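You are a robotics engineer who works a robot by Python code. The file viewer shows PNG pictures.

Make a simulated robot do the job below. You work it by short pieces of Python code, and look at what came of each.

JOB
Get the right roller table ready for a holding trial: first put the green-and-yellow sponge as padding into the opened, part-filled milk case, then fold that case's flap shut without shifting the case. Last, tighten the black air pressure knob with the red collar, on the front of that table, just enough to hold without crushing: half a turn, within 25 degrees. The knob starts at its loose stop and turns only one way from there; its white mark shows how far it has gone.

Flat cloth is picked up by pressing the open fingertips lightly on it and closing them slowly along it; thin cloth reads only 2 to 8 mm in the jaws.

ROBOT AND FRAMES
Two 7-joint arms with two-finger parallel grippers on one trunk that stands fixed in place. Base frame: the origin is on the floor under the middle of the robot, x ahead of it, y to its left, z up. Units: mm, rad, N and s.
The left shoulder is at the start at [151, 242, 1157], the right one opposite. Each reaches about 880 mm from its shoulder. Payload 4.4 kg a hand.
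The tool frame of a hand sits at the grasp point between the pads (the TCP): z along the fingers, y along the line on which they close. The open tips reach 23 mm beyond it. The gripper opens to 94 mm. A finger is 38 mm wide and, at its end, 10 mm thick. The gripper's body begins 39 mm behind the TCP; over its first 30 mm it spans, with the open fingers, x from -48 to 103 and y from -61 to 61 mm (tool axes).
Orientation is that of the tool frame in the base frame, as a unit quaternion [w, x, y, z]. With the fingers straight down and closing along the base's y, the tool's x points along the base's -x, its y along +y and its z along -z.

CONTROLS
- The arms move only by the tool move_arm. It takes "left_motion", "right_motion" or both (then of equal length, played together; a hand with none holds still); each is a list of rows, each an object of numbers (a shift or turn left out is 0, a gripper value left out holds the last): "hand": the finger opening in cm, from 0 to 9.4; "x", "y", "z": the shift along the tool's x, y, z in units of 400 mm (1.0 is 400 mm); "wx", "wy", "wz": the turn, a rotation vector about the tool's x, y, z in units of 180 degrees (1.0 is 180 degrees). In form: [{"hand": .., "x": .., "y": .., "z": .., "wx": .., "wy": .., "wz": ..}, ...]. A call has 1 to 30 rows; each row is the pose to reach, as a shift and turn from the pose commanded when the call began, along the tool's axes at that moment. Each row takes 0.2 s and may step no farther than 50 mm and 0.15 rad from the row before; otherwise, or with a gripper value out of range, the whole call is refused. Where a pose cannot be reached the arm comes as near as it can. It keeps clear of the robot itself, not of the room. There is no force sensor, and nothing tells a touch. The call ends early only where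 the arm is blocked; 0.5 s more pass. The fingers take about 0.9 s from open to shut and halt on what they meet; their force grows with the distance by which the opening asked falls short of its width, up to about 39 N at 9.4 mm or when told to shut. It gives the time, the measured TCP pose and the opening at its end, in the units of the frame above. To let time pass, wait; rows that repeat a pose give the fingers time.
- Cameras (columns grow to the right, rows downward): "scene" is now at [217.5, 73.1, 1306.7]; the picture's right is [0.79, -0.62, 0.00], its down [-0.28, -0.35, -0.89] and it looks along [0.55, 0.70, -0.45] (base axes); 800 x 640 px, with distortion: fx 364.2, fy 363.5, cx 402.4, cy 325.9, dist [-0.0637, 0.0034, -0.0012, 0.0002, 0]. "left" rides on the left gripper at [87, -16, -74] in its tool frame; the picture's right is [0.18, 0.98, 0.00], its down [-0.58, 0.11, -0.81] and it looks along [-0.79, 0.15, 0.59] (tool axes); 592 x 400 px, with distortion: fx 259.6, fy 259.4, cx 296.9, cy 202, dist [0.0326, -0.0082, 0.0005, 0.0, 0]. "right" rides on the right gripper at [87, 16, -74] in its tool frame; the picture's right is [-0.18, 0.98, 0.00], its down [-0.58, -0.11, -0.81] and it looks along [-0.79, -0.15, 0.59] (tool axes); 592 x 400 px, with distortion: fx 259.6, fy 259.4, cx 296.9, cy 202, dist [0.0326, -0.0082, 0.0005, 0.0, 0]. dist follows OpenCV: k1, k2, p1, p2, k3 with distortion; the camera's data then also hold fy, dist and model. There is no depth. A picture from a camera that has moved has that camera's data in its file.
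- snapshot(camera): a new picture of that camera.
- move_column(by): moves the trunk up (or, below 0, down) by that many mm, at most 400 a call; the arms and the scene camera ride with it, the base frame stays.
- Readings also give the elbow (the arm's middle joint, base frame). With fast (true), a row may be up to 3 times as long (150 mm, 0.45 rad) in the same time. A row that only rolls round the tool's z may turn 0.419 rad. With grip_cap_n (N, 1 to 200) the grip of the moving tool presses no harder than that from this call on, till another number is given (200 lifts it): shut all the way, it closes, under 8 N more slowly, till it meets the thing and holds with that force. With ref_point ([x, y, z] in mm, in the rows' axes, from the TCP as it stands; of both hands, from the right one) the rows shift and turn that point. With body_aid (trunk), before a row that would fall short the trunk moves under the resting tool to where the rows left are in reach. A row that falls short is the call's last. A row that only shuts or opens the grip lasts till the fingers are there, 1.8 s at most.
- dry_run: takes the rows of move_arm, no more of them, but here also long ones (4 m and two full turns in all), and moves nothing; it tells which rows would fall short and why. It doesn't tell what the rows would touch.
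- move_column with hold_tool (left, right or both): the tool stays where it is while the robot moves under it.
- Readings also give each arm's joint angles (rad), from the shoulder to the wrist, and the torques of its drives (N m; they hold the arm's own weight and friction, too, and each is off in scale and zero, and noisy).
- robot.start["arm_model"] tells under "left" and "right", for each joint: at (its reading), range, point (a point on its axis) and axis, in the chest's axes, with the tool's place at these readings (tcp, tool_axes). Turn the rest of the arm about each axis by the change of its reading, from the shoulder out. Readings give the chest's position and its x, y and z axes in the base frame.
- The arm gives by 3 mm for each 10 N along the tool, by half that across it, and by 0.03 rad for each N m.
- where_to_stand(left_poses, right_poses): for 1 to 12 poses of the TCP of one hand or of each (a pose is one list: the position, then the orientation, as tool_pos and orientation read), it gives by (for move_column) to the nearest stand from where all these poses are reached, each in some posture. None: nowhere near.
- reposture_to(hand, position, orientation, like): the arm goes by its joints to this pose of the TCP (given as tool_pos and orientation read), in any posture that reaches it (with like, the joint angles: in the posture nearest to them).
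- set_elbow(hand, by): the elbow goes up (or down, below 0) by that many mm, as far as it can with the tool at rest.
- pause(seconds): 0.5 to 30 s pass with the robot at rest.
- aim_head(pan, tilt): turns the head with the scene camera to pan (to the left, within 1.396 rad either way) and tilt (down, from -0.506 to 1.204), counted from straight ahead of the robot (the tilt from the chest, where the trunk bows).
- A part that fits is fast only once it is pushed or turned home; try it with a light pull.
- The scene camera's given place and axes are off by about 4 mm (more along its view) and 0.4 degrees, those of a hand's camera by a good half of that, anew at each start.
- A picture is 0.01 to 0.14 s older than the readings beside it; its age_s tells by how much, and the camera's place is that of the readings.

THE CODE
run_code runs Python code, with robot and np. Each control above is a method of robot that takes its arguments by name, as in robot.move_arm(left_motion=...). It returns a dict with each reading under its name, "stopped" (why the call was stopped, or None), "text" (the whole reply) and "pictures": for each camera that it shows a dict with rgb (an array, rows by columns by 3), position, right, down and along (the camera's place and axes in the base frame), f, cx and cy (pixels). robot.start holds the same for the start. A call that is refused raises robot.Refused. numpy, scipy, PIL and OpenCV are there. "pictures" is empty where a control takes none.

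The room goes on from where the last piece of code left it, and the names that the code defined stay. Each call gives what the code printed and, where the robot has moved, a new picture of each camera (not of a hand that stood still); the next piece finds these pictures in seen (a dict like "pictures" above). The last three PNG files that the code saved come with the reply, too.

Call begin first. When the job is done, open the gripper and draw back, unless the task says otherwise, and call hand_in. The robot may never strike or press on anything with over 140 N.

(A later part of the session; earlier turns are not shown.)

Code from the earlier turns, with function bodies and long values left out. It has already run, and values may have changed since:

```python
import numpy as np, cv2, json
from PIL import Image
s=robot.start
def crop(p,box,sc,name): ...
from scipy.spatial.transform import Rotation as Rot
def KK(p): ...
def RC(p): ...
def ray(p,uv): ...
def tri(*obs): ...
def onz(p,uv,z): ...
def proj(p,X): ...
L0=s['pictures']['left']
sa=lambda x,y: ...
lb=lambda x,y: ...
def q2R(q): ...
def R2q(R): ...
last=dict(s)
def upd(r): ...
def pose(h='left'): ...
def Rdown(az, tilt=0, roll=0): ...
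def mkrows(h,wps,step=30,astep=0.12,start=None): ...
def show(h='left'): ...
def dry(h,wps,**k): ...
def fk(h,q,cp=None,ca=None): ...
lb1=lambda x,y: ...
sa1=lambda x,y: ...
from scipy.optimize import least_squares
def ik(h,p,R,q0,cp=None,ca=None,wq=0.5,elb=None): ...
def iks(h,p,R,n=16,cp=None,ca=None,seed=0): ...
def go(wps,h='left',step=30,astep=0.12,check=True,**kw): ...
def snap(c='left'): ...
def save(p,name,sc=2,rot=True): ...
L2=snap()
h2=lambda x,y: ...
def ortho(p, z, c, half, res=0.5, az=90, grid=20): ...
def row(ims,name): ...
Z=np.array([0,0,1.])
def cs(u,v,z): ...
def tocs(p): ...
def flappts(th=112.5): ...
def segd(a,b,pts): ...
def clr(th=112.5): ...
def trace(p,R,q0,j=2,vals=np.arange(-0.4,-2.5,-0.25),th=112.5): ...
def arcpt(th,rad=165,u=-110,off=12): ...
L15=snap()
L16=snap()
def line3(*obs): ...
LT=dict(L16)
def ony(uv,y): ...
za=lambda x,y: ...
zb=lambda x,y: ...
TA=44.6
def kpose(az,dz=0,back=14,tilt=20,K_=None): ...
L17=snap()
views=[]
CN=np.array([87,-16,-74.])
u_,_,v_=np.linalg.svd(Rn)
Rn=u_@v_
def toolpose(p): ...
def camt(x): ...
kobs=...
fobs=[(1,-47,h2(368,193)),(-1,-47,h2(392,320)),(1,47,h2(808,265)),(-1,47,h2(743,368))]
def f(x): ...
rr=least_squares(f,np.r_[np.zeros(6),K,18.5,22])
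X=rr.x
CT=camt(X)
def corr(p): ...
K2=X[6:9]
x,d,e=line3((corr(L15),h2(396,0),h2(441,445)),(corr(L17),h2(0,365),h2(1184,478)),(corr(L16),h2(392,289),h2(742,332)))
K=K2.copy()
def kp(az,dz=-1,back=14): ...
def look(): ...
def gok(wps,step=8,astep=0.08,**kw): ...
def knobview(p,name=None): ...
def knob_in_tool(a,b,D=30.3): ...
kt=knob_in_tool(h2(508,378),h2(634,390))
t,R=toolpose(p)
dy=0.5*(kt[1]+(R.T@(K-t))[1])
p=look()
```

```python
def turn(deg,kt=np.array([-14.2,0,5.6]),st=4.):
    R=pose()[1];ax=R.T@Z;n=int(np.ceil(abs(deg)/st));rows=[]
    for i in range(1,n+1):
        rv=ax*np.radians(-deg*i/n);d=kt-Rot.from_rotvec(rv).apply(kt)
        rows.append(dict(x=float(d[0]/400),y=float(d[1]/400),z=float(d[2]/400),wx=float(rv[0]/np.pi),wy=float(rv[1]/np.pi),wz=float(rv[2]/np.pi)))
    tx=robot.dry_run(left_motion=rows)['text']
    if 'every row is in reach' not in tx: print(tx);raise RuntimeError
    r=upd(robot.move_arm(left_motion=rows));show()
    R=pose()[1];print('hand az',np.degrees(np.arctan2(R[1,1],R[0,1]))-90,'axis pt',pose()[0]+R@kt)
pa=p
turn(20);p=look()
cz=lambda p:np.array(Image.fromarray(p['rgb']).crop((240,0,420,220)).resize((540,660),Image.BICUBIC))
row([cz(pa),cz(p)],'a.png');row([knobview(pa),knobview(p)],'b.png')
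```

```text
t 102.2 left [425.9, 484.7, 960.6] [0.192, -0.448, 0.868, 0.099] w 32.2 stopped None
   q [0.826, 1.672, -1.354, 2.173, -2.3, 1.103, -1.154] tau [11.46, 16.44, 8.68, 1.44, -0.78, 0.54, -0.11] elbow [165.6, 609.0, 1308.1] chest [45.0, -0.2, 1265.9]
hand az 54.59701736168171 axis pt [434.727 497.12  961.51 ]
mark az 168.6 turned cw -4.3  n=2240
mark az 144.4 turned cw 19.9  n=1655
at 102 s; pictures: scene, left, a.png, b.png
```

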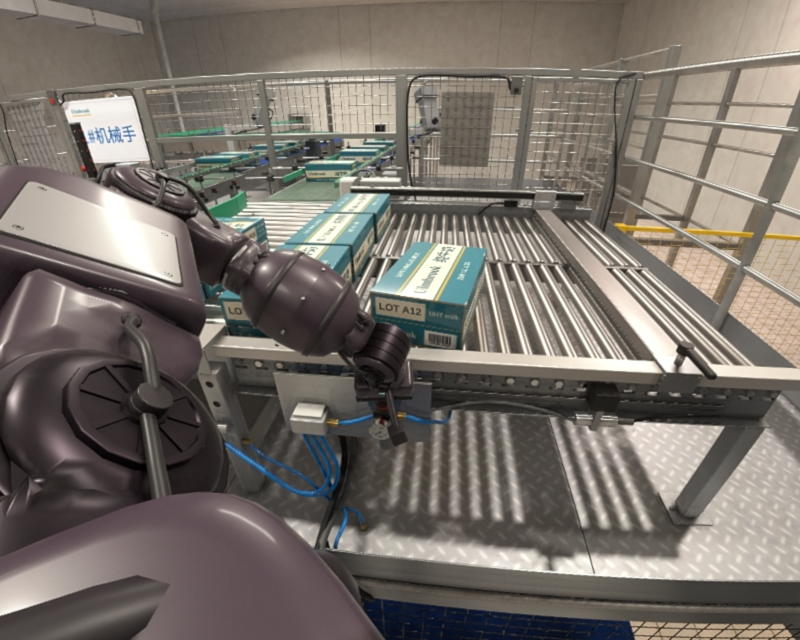

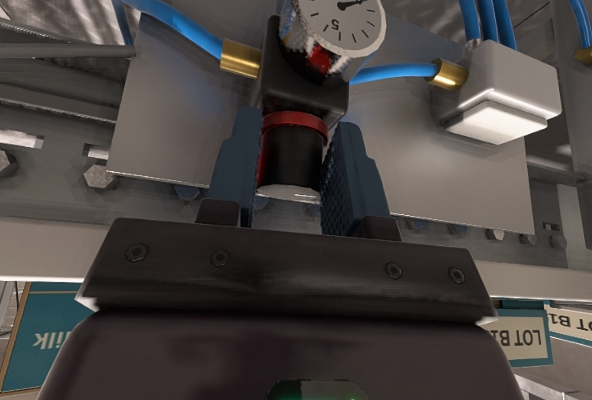

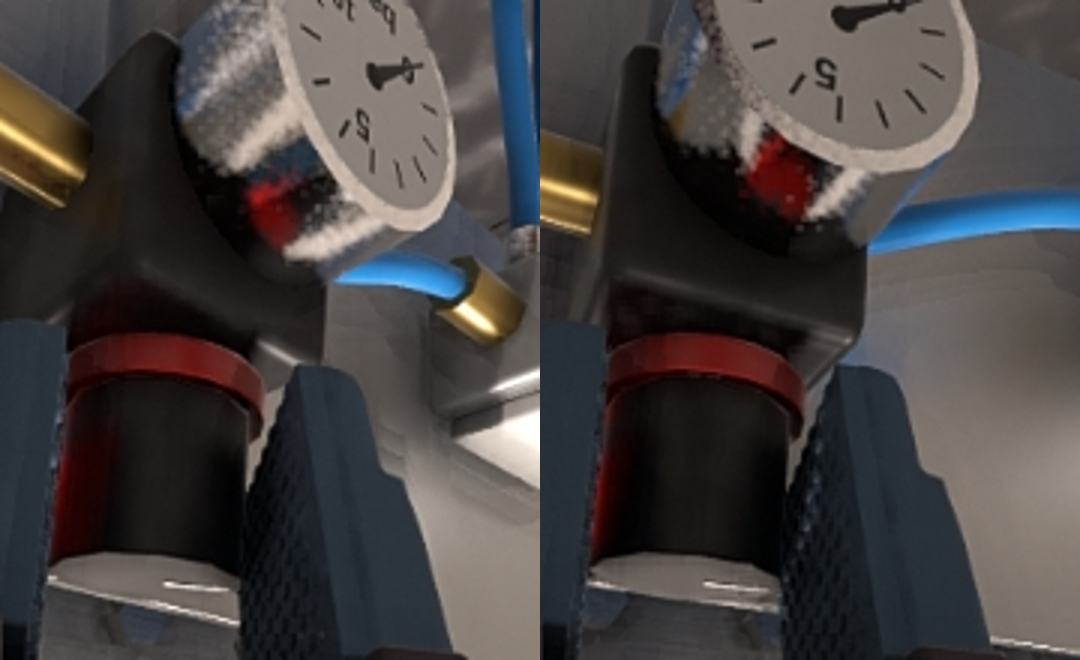

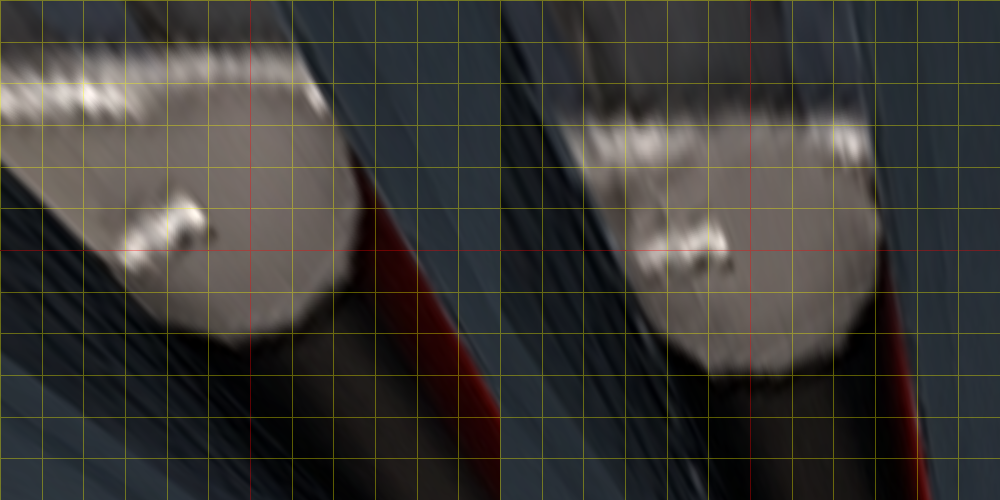

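```python
turn(40);pb=look()
r=upd(robot.move_arm(left_motion=[{'hand':4.4}]*2));show()
gok([kp(TA-30,25),kp(TA,55,back=18)],step=8)
p=look();row([knobview(pb),knobview(p)],'b.png')
```

```text
t 104.6 left [420.2, 495.2, 960.7] [0.215, -0.123, 0.968, 0.027] w 31.9 stopped None
   q [0.773, 1.794, -1.4, 2.168, -2.356, 0.663, -1.806] tau [9.76, 14.19, 8.53, 2.08, -0.33, -0.71, -0.18] elbow [129.2, 607.2, 1339.9] chest [44.7, 0.1, 1265.9]
hand az 14.475219953385249 axis pt [434.952 499.009 961.637]
t 105.3 left [420.8, 493.6, 960.4] [0.215, -0.123, 0.968, 0.027] w 43.8 stopped None
   q [0.773, 1.792, -1.4, 2.168, -2.356, 0.665, -1.806] tau [9.38, 14.85, 8.09, 1.54, -0.43, -0.01, -0.01] elbow [129.2, 607.2, 1339.9] chest [44.9, 0.0, 1266.0]
t 108.0 left [423.2, 486.0, 1016.7] [0.198, -0.37, 0.904, 0.08] w 43.8 stopped None
   q [0.852, 1.806, -1.29, 2.253, -2.199, 1.038, -1.379] tau [9.6, 14.28, 8.6, 1.01, -0.5, 0.03, 0.01] elbow [130.1, 606.0, 1349.2] chest [45.3, 0.0, 1265.9]
mark az 102.2 turned cw 62.1  n=653
mark az 106.6 turned cw 57.7  n=1278
at 108 s; pictures: scene, left, b.png
```

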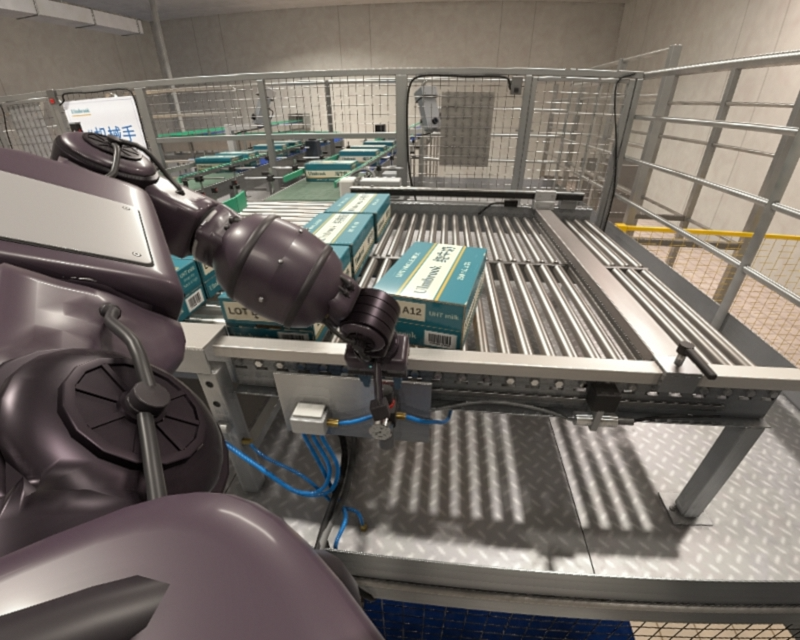

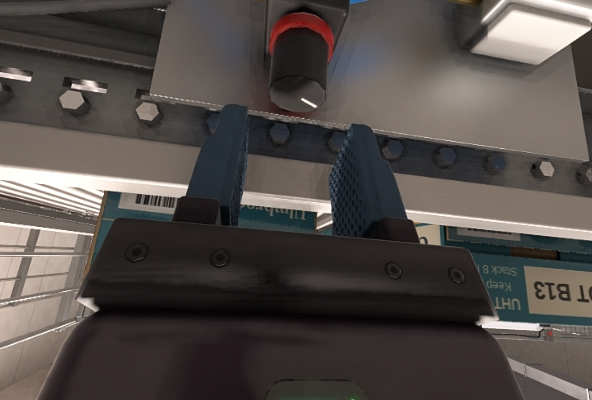

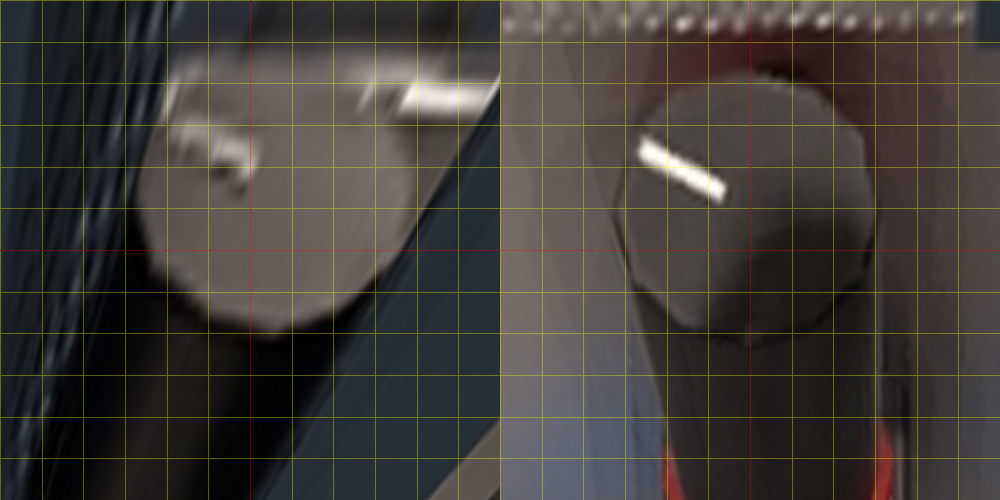

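```python
def bite(deg):
    gok([kp(TA+30,25)],step=8);gok([kp(TA+30)],step=5)
    p=look();t,R=toolpose(p);kt=R.T@(K-0.6*t-0.4*pose()[0]);print('knob in tool',kt)
    assert abs(kt[1])<4 and abs(kt[0]+14)<4
    if abs(kt[1])>0.8: upd(robot.move_arm(left_motion=[{'y':float(kt[1])/400}]*2))
    upd(robot.move_arm(left_motion=[{'hand':0}],grip_cap_n=15));upd(robot.pause(seconds=0.6));show()
    assert 29<last['left_gripper_width']<34
    p1=look();turn(deg);p2=look()
    upd(robot.move_arm(left_motion=[{'hand':4.4}]*2))
    gok([kp(TA+30-deg,25),kp(TA,55,back=18)],step=8)
    p=look();row([cz(p1),cz(p2)],'a.png');row([knobview(p)],'b.png')
bite(61)
```

```text
t 109.8 left [430.5, 483.4, 985.8] [0.173, -0.594, 0.775, 0.13] w 43.8 stopped None
   q [0.916, 1.658, -1.34, 2.162, -2.135, 1.292, -0.902] tau [12.56, 13.49, 8.66, 0.85, -0.39, 0.26, -0.07] elbow [178.1, 605.9, 1309.9] chest [46.3, -0.3, 1262.3]
t 111.4 left [430.0, 483.7, 959.3] [0.172, -0.589, 0.778, 0.134] w 43.8 stopped None
   q [0.883, 1.613, -1.358, 2.128, -2.185, 1.274, -0.89] tau [11.96, 14.02, 8.55, 1.03, -0.43, 0.28, 0.01] elbow [188.7, 602.1, 1292.3] chest [46.5, -0.4, 1262.3]
knob in tool [-13.369  -1.113   5.066]
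t 113.8 left [431.2, 483.0, 961.2] [0.172, -0.589, 0.778, 0.133] w 32.1 stopped None
   q [0.885, 1.614, -1.356, 2.129, -2.183, 1.276, -0.888] tau [12.67, 14.37, 8.71, 1.65, -0.37, 0.19, -0.07] elbow [186.0, 603.4, 1294.3] chest [46.4, -0.3, 1262.3]
t 117.5 left [419.9, 494.8, 960.4] [0.218, -0.114, 0.969, 0.027] w 32.1 stopped None
   q [0.796, 1.808, -1.419, 2.173, -2.351, 0.644, -1.829] tau [11.1, 15.73, 9.57, -0.78, -0.81, -0.34, -0.07] elbow [130.1, 603.8, 1337.9] chest [46.2, -0.5, 1262.2]
hand az 13.453488741813075 axis pt [434.713 498.341 961.426]
t 120.9 left [423.0, 483.7, 1014.9] [0.198, -0.374, 0.902, 0.084] w 43.8 stopped None
   q [0.874, 1.812, -1.306, 2.264, -2.201, 1.051, -1.368] tau [10.74, 13.46, 8.9, 0.69, -0.32, 0.12, -0.07] elbow [135.2, 608.9, 1347.9] chest [46.5, -0.3, 1262.3]
mark az 45.6 turned cw 118.7  n=1071
at 121 s; pictures: scene, a.png, b.png
```

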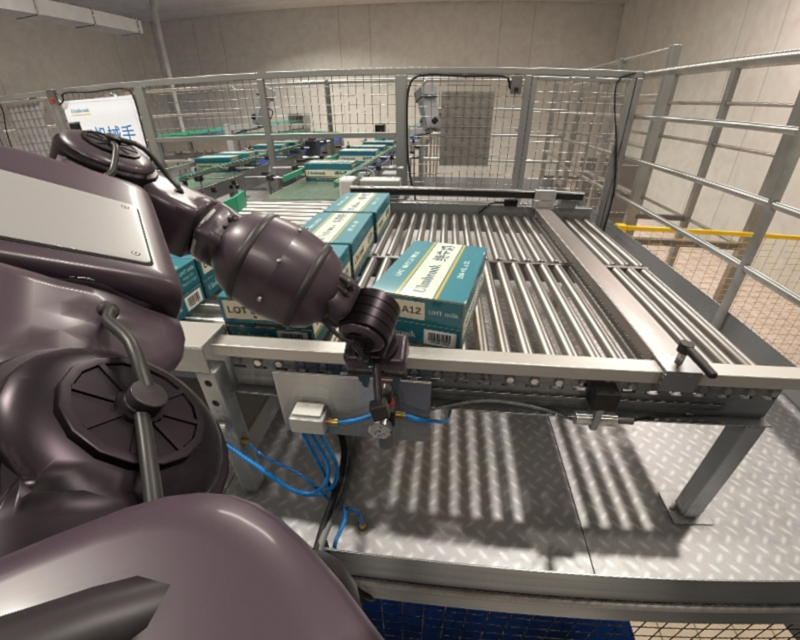

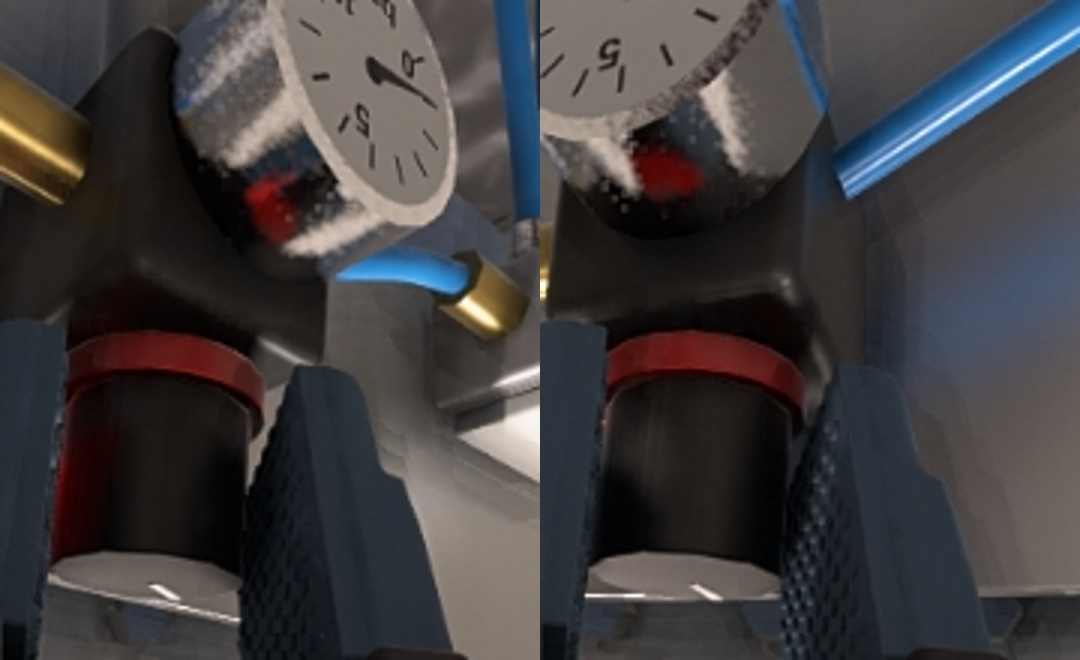

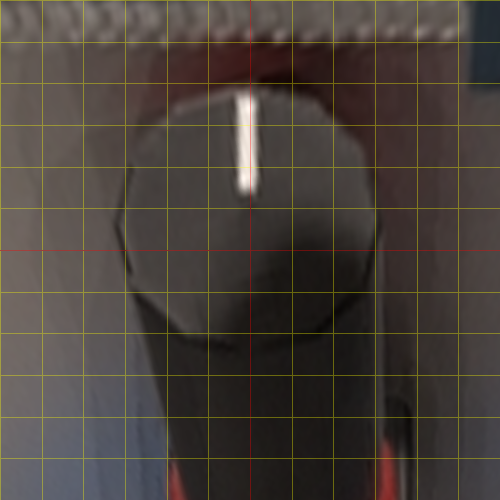

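```python
bite(61)
```

```text
t 122.6 left [431.5, 484.0, 984.8] [0.174, -0.591, 0.776, 0.132] w 43.8 stopped None
   q [0.937, 1.653, -1.368, 2.155, -2.143, 1.286, -0.902] tau [11.68, 13.19, 8.68, 1.43, -0.43, 0.22, -0.02] elbow [179.1, 604.7, 1312.5] chest [47.0, -0.5, 1262.7]
t 123.9 left [430.1, 483.9, 960.7] [0.174, -0.59, 0.777, 0.131] w 43.8 stopped None
   q [0.902, 1.614, -1.382, 2.129, -2.19, 1.265, -0.876] tau [12.54, 14.18, 8.65, 1.4, -0.41, 0.23, 0.0] elbow [188.6, 600.7, 1296.7] chest [47.0, -0.4, 1262.7]
knob in tool [-13.247  -0.489   5.894]
t 125.9 left [430.3, 484.0, 960.7] [0.174, -0.59, 0.777, 0.131] w 31.9 stopped None
   q [0.902, 1.614, -1.382, 2.129, -2.19, 1.265, -0.876] tau [12.44, 13.77, 8.51, 1.41, -0.35, 0.29, -0.03] elbow [188.6, 600.7, 1296.7] chest [47.0, -0.5, 1262.7]
t 129.6 left [420.7, 494.4, 960.5] [0.215, -0.112, 0.97, 0.024] w 32.0 stopped None
   q [0.817, 1.806, -1.445, 2.169, -2.34, 0.641, -1.838] tau [8.75, 15.02, 6.86, 1.03, -0.21, 0.31, 0.09] elbow [132.3, 609.6, 1340.4] chest [47.2, -0.6, 1262.7]
hand az 13.15255169132017 axis pt [435.536 497.868 961.422]
t 133.1 left [424.3, 483.6, 1017.3] [0.201, -0.374, 0.902, 0.08] w 44.0 stopped None
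   q [0.895, 1.812, -1.328, 2.262, -2.201, 1.042, -1.368] tau [10.32, 12.93, 8.68, 0.81, -0.39, 0.13, -0.06] elbow [134.1, 604.2, 1348.6] chest [46.9, -0.6, 1262.7]
mark az 343.7 turned cw 180.6  n=1276
at 133 s; pictures: scene, a.png, b.png
```

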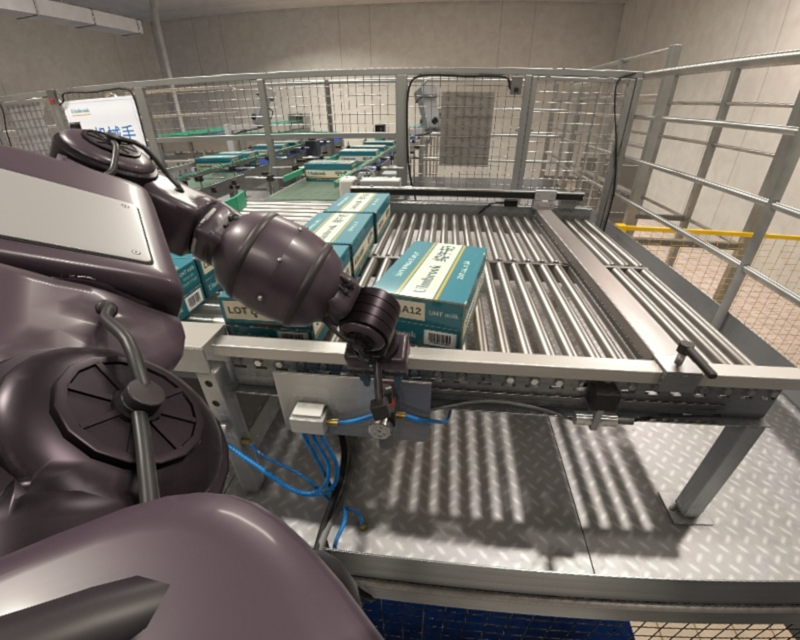

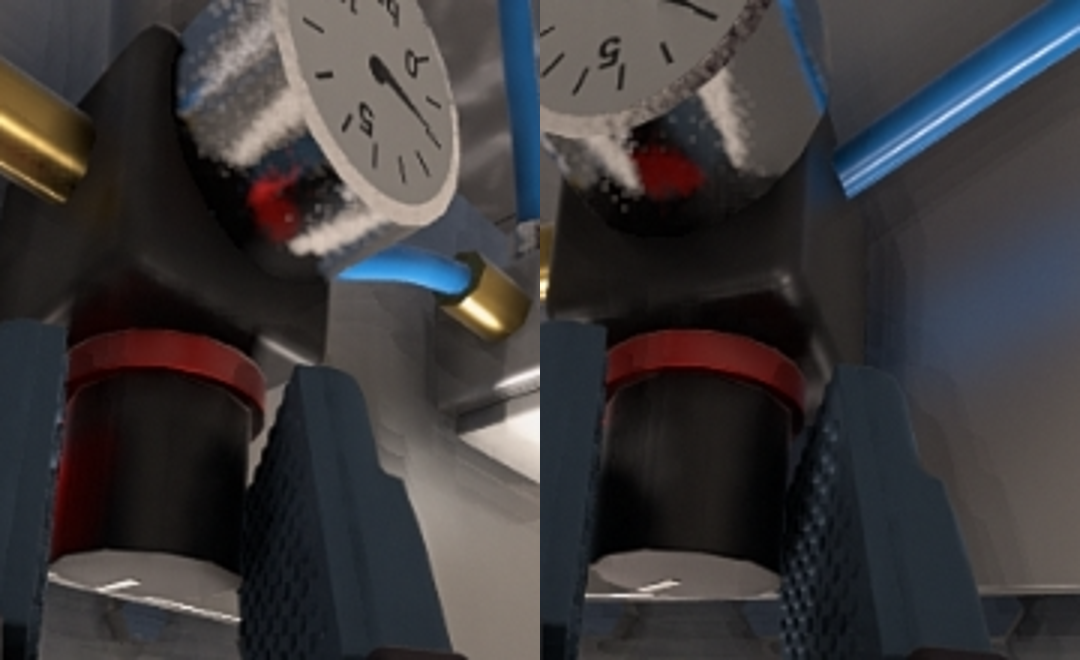

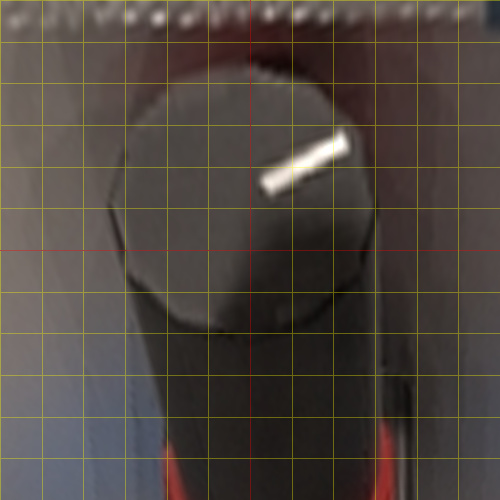

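```python
go([([405,465,1110],Rdown(45,10),94)],step=20)
upd(robot.pause(seconds=4));p=look();row([knobview(L16),knobview(p)],'b.png')
go([([390,480,1250],Rdown(40,5)),([380,500,1330],Rdown(35,0))],step=25)
pe=look()
row([ortho(corr(q),1085,(640,605),130,0.5,az=33.5) for q in (L2,pe)],'c.png')
go([([350,430,1420],Rdown(25,5))],step=25)
upd(robot.pause(seconds=3))
S=snap('scene');crop(S,(190,170,530,470),3,'a.png')
```

```text
t 134.6 left [405.4, 466.4, 1108.2] [0.077, -0.38, 0.921, 0.034] w 93.9 stopped None
   q [1.031, 1.951, -1.199, 2.264, -1.609, 1.169, -1.712] tau [8.73, 12.38, 9.09, -0.9, -0.14, 0.0, -0.06] elbow [99.8, 597.5, 1390.8] chest [47.1, -0.5, 1262.7]
mark az 165.5 turned cw -1.2  n=1713
mark az 344.1 turned cw 180.2  n=1593
t 141.1 left [378.3, 498.7, 1331.8] [0.001, -0.302, 0.953, 0.001] w 93.9 stopped None
   q [1.354, 2.082, -0.967, 1.997, -1.086, 1.754, -2.183] tau [6.34, 6.36, 9.59, -3.06, -0.13, 0.02, 0.01] elbow [53.4, 589.5, 1416.6] chest [47.2, -0.5, 1262.2]
t 142.6 left [348.7, 428.7, 1419.5] [0.045, -0.216, 0.975, 0.009] w 93.9 stopped None
   q [1.494, 1.979, -0.723, 2.039, -0.983, 1.972, -2.086] tau [6.39, 3.61, 7.56, -4.57, -0.14, 0.08, 0.02] elbow [81.7, 590.2, 1413.4] chest [47.1, -0.5, 1262.2]
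at 146 s; pictures: scene, left, b.png, c.png, a.png
```

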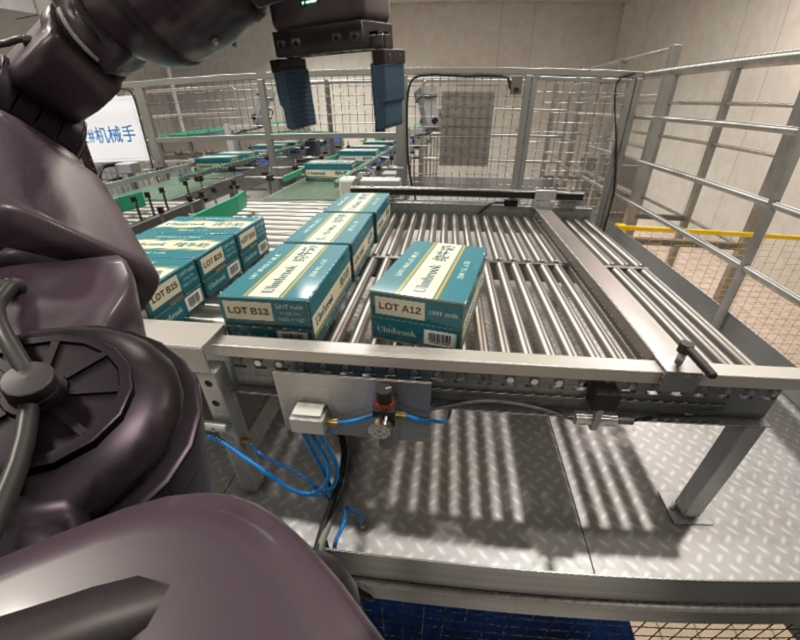

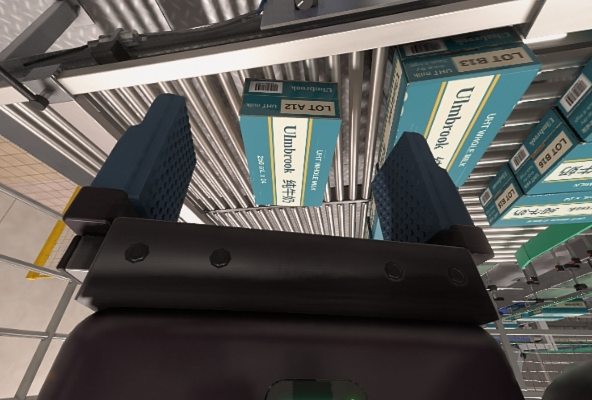

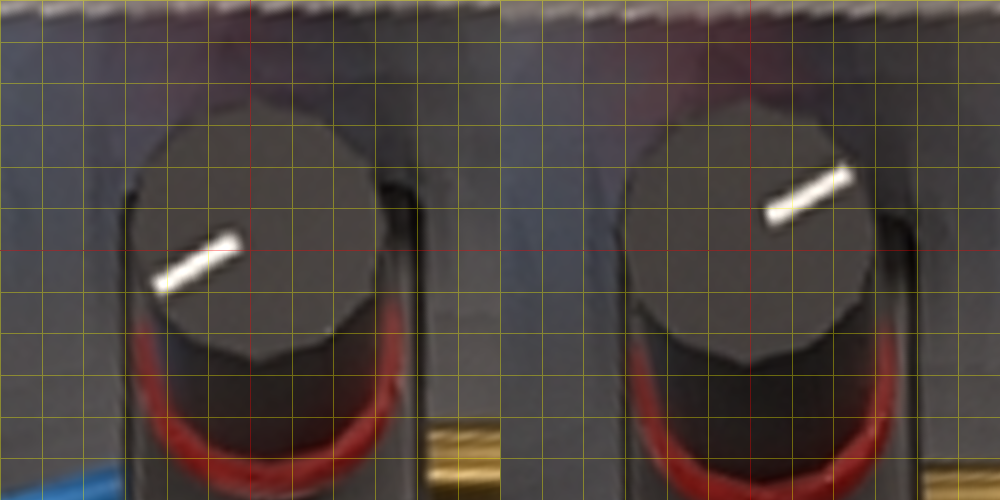

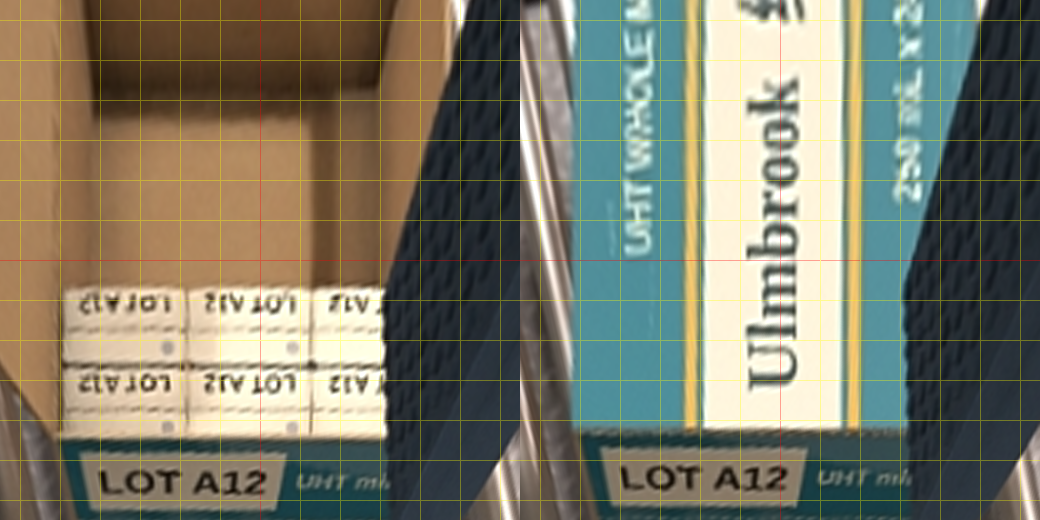

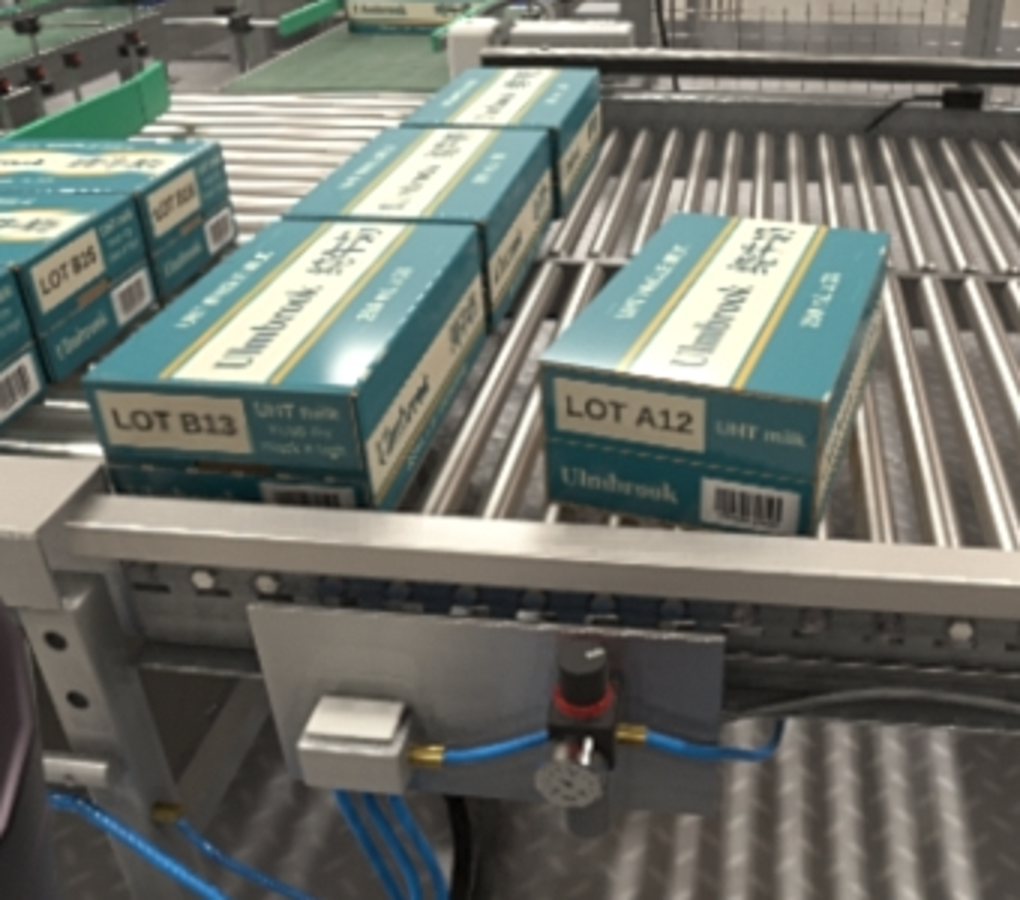

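Request:
hand_in()

```text
Handed in.
```

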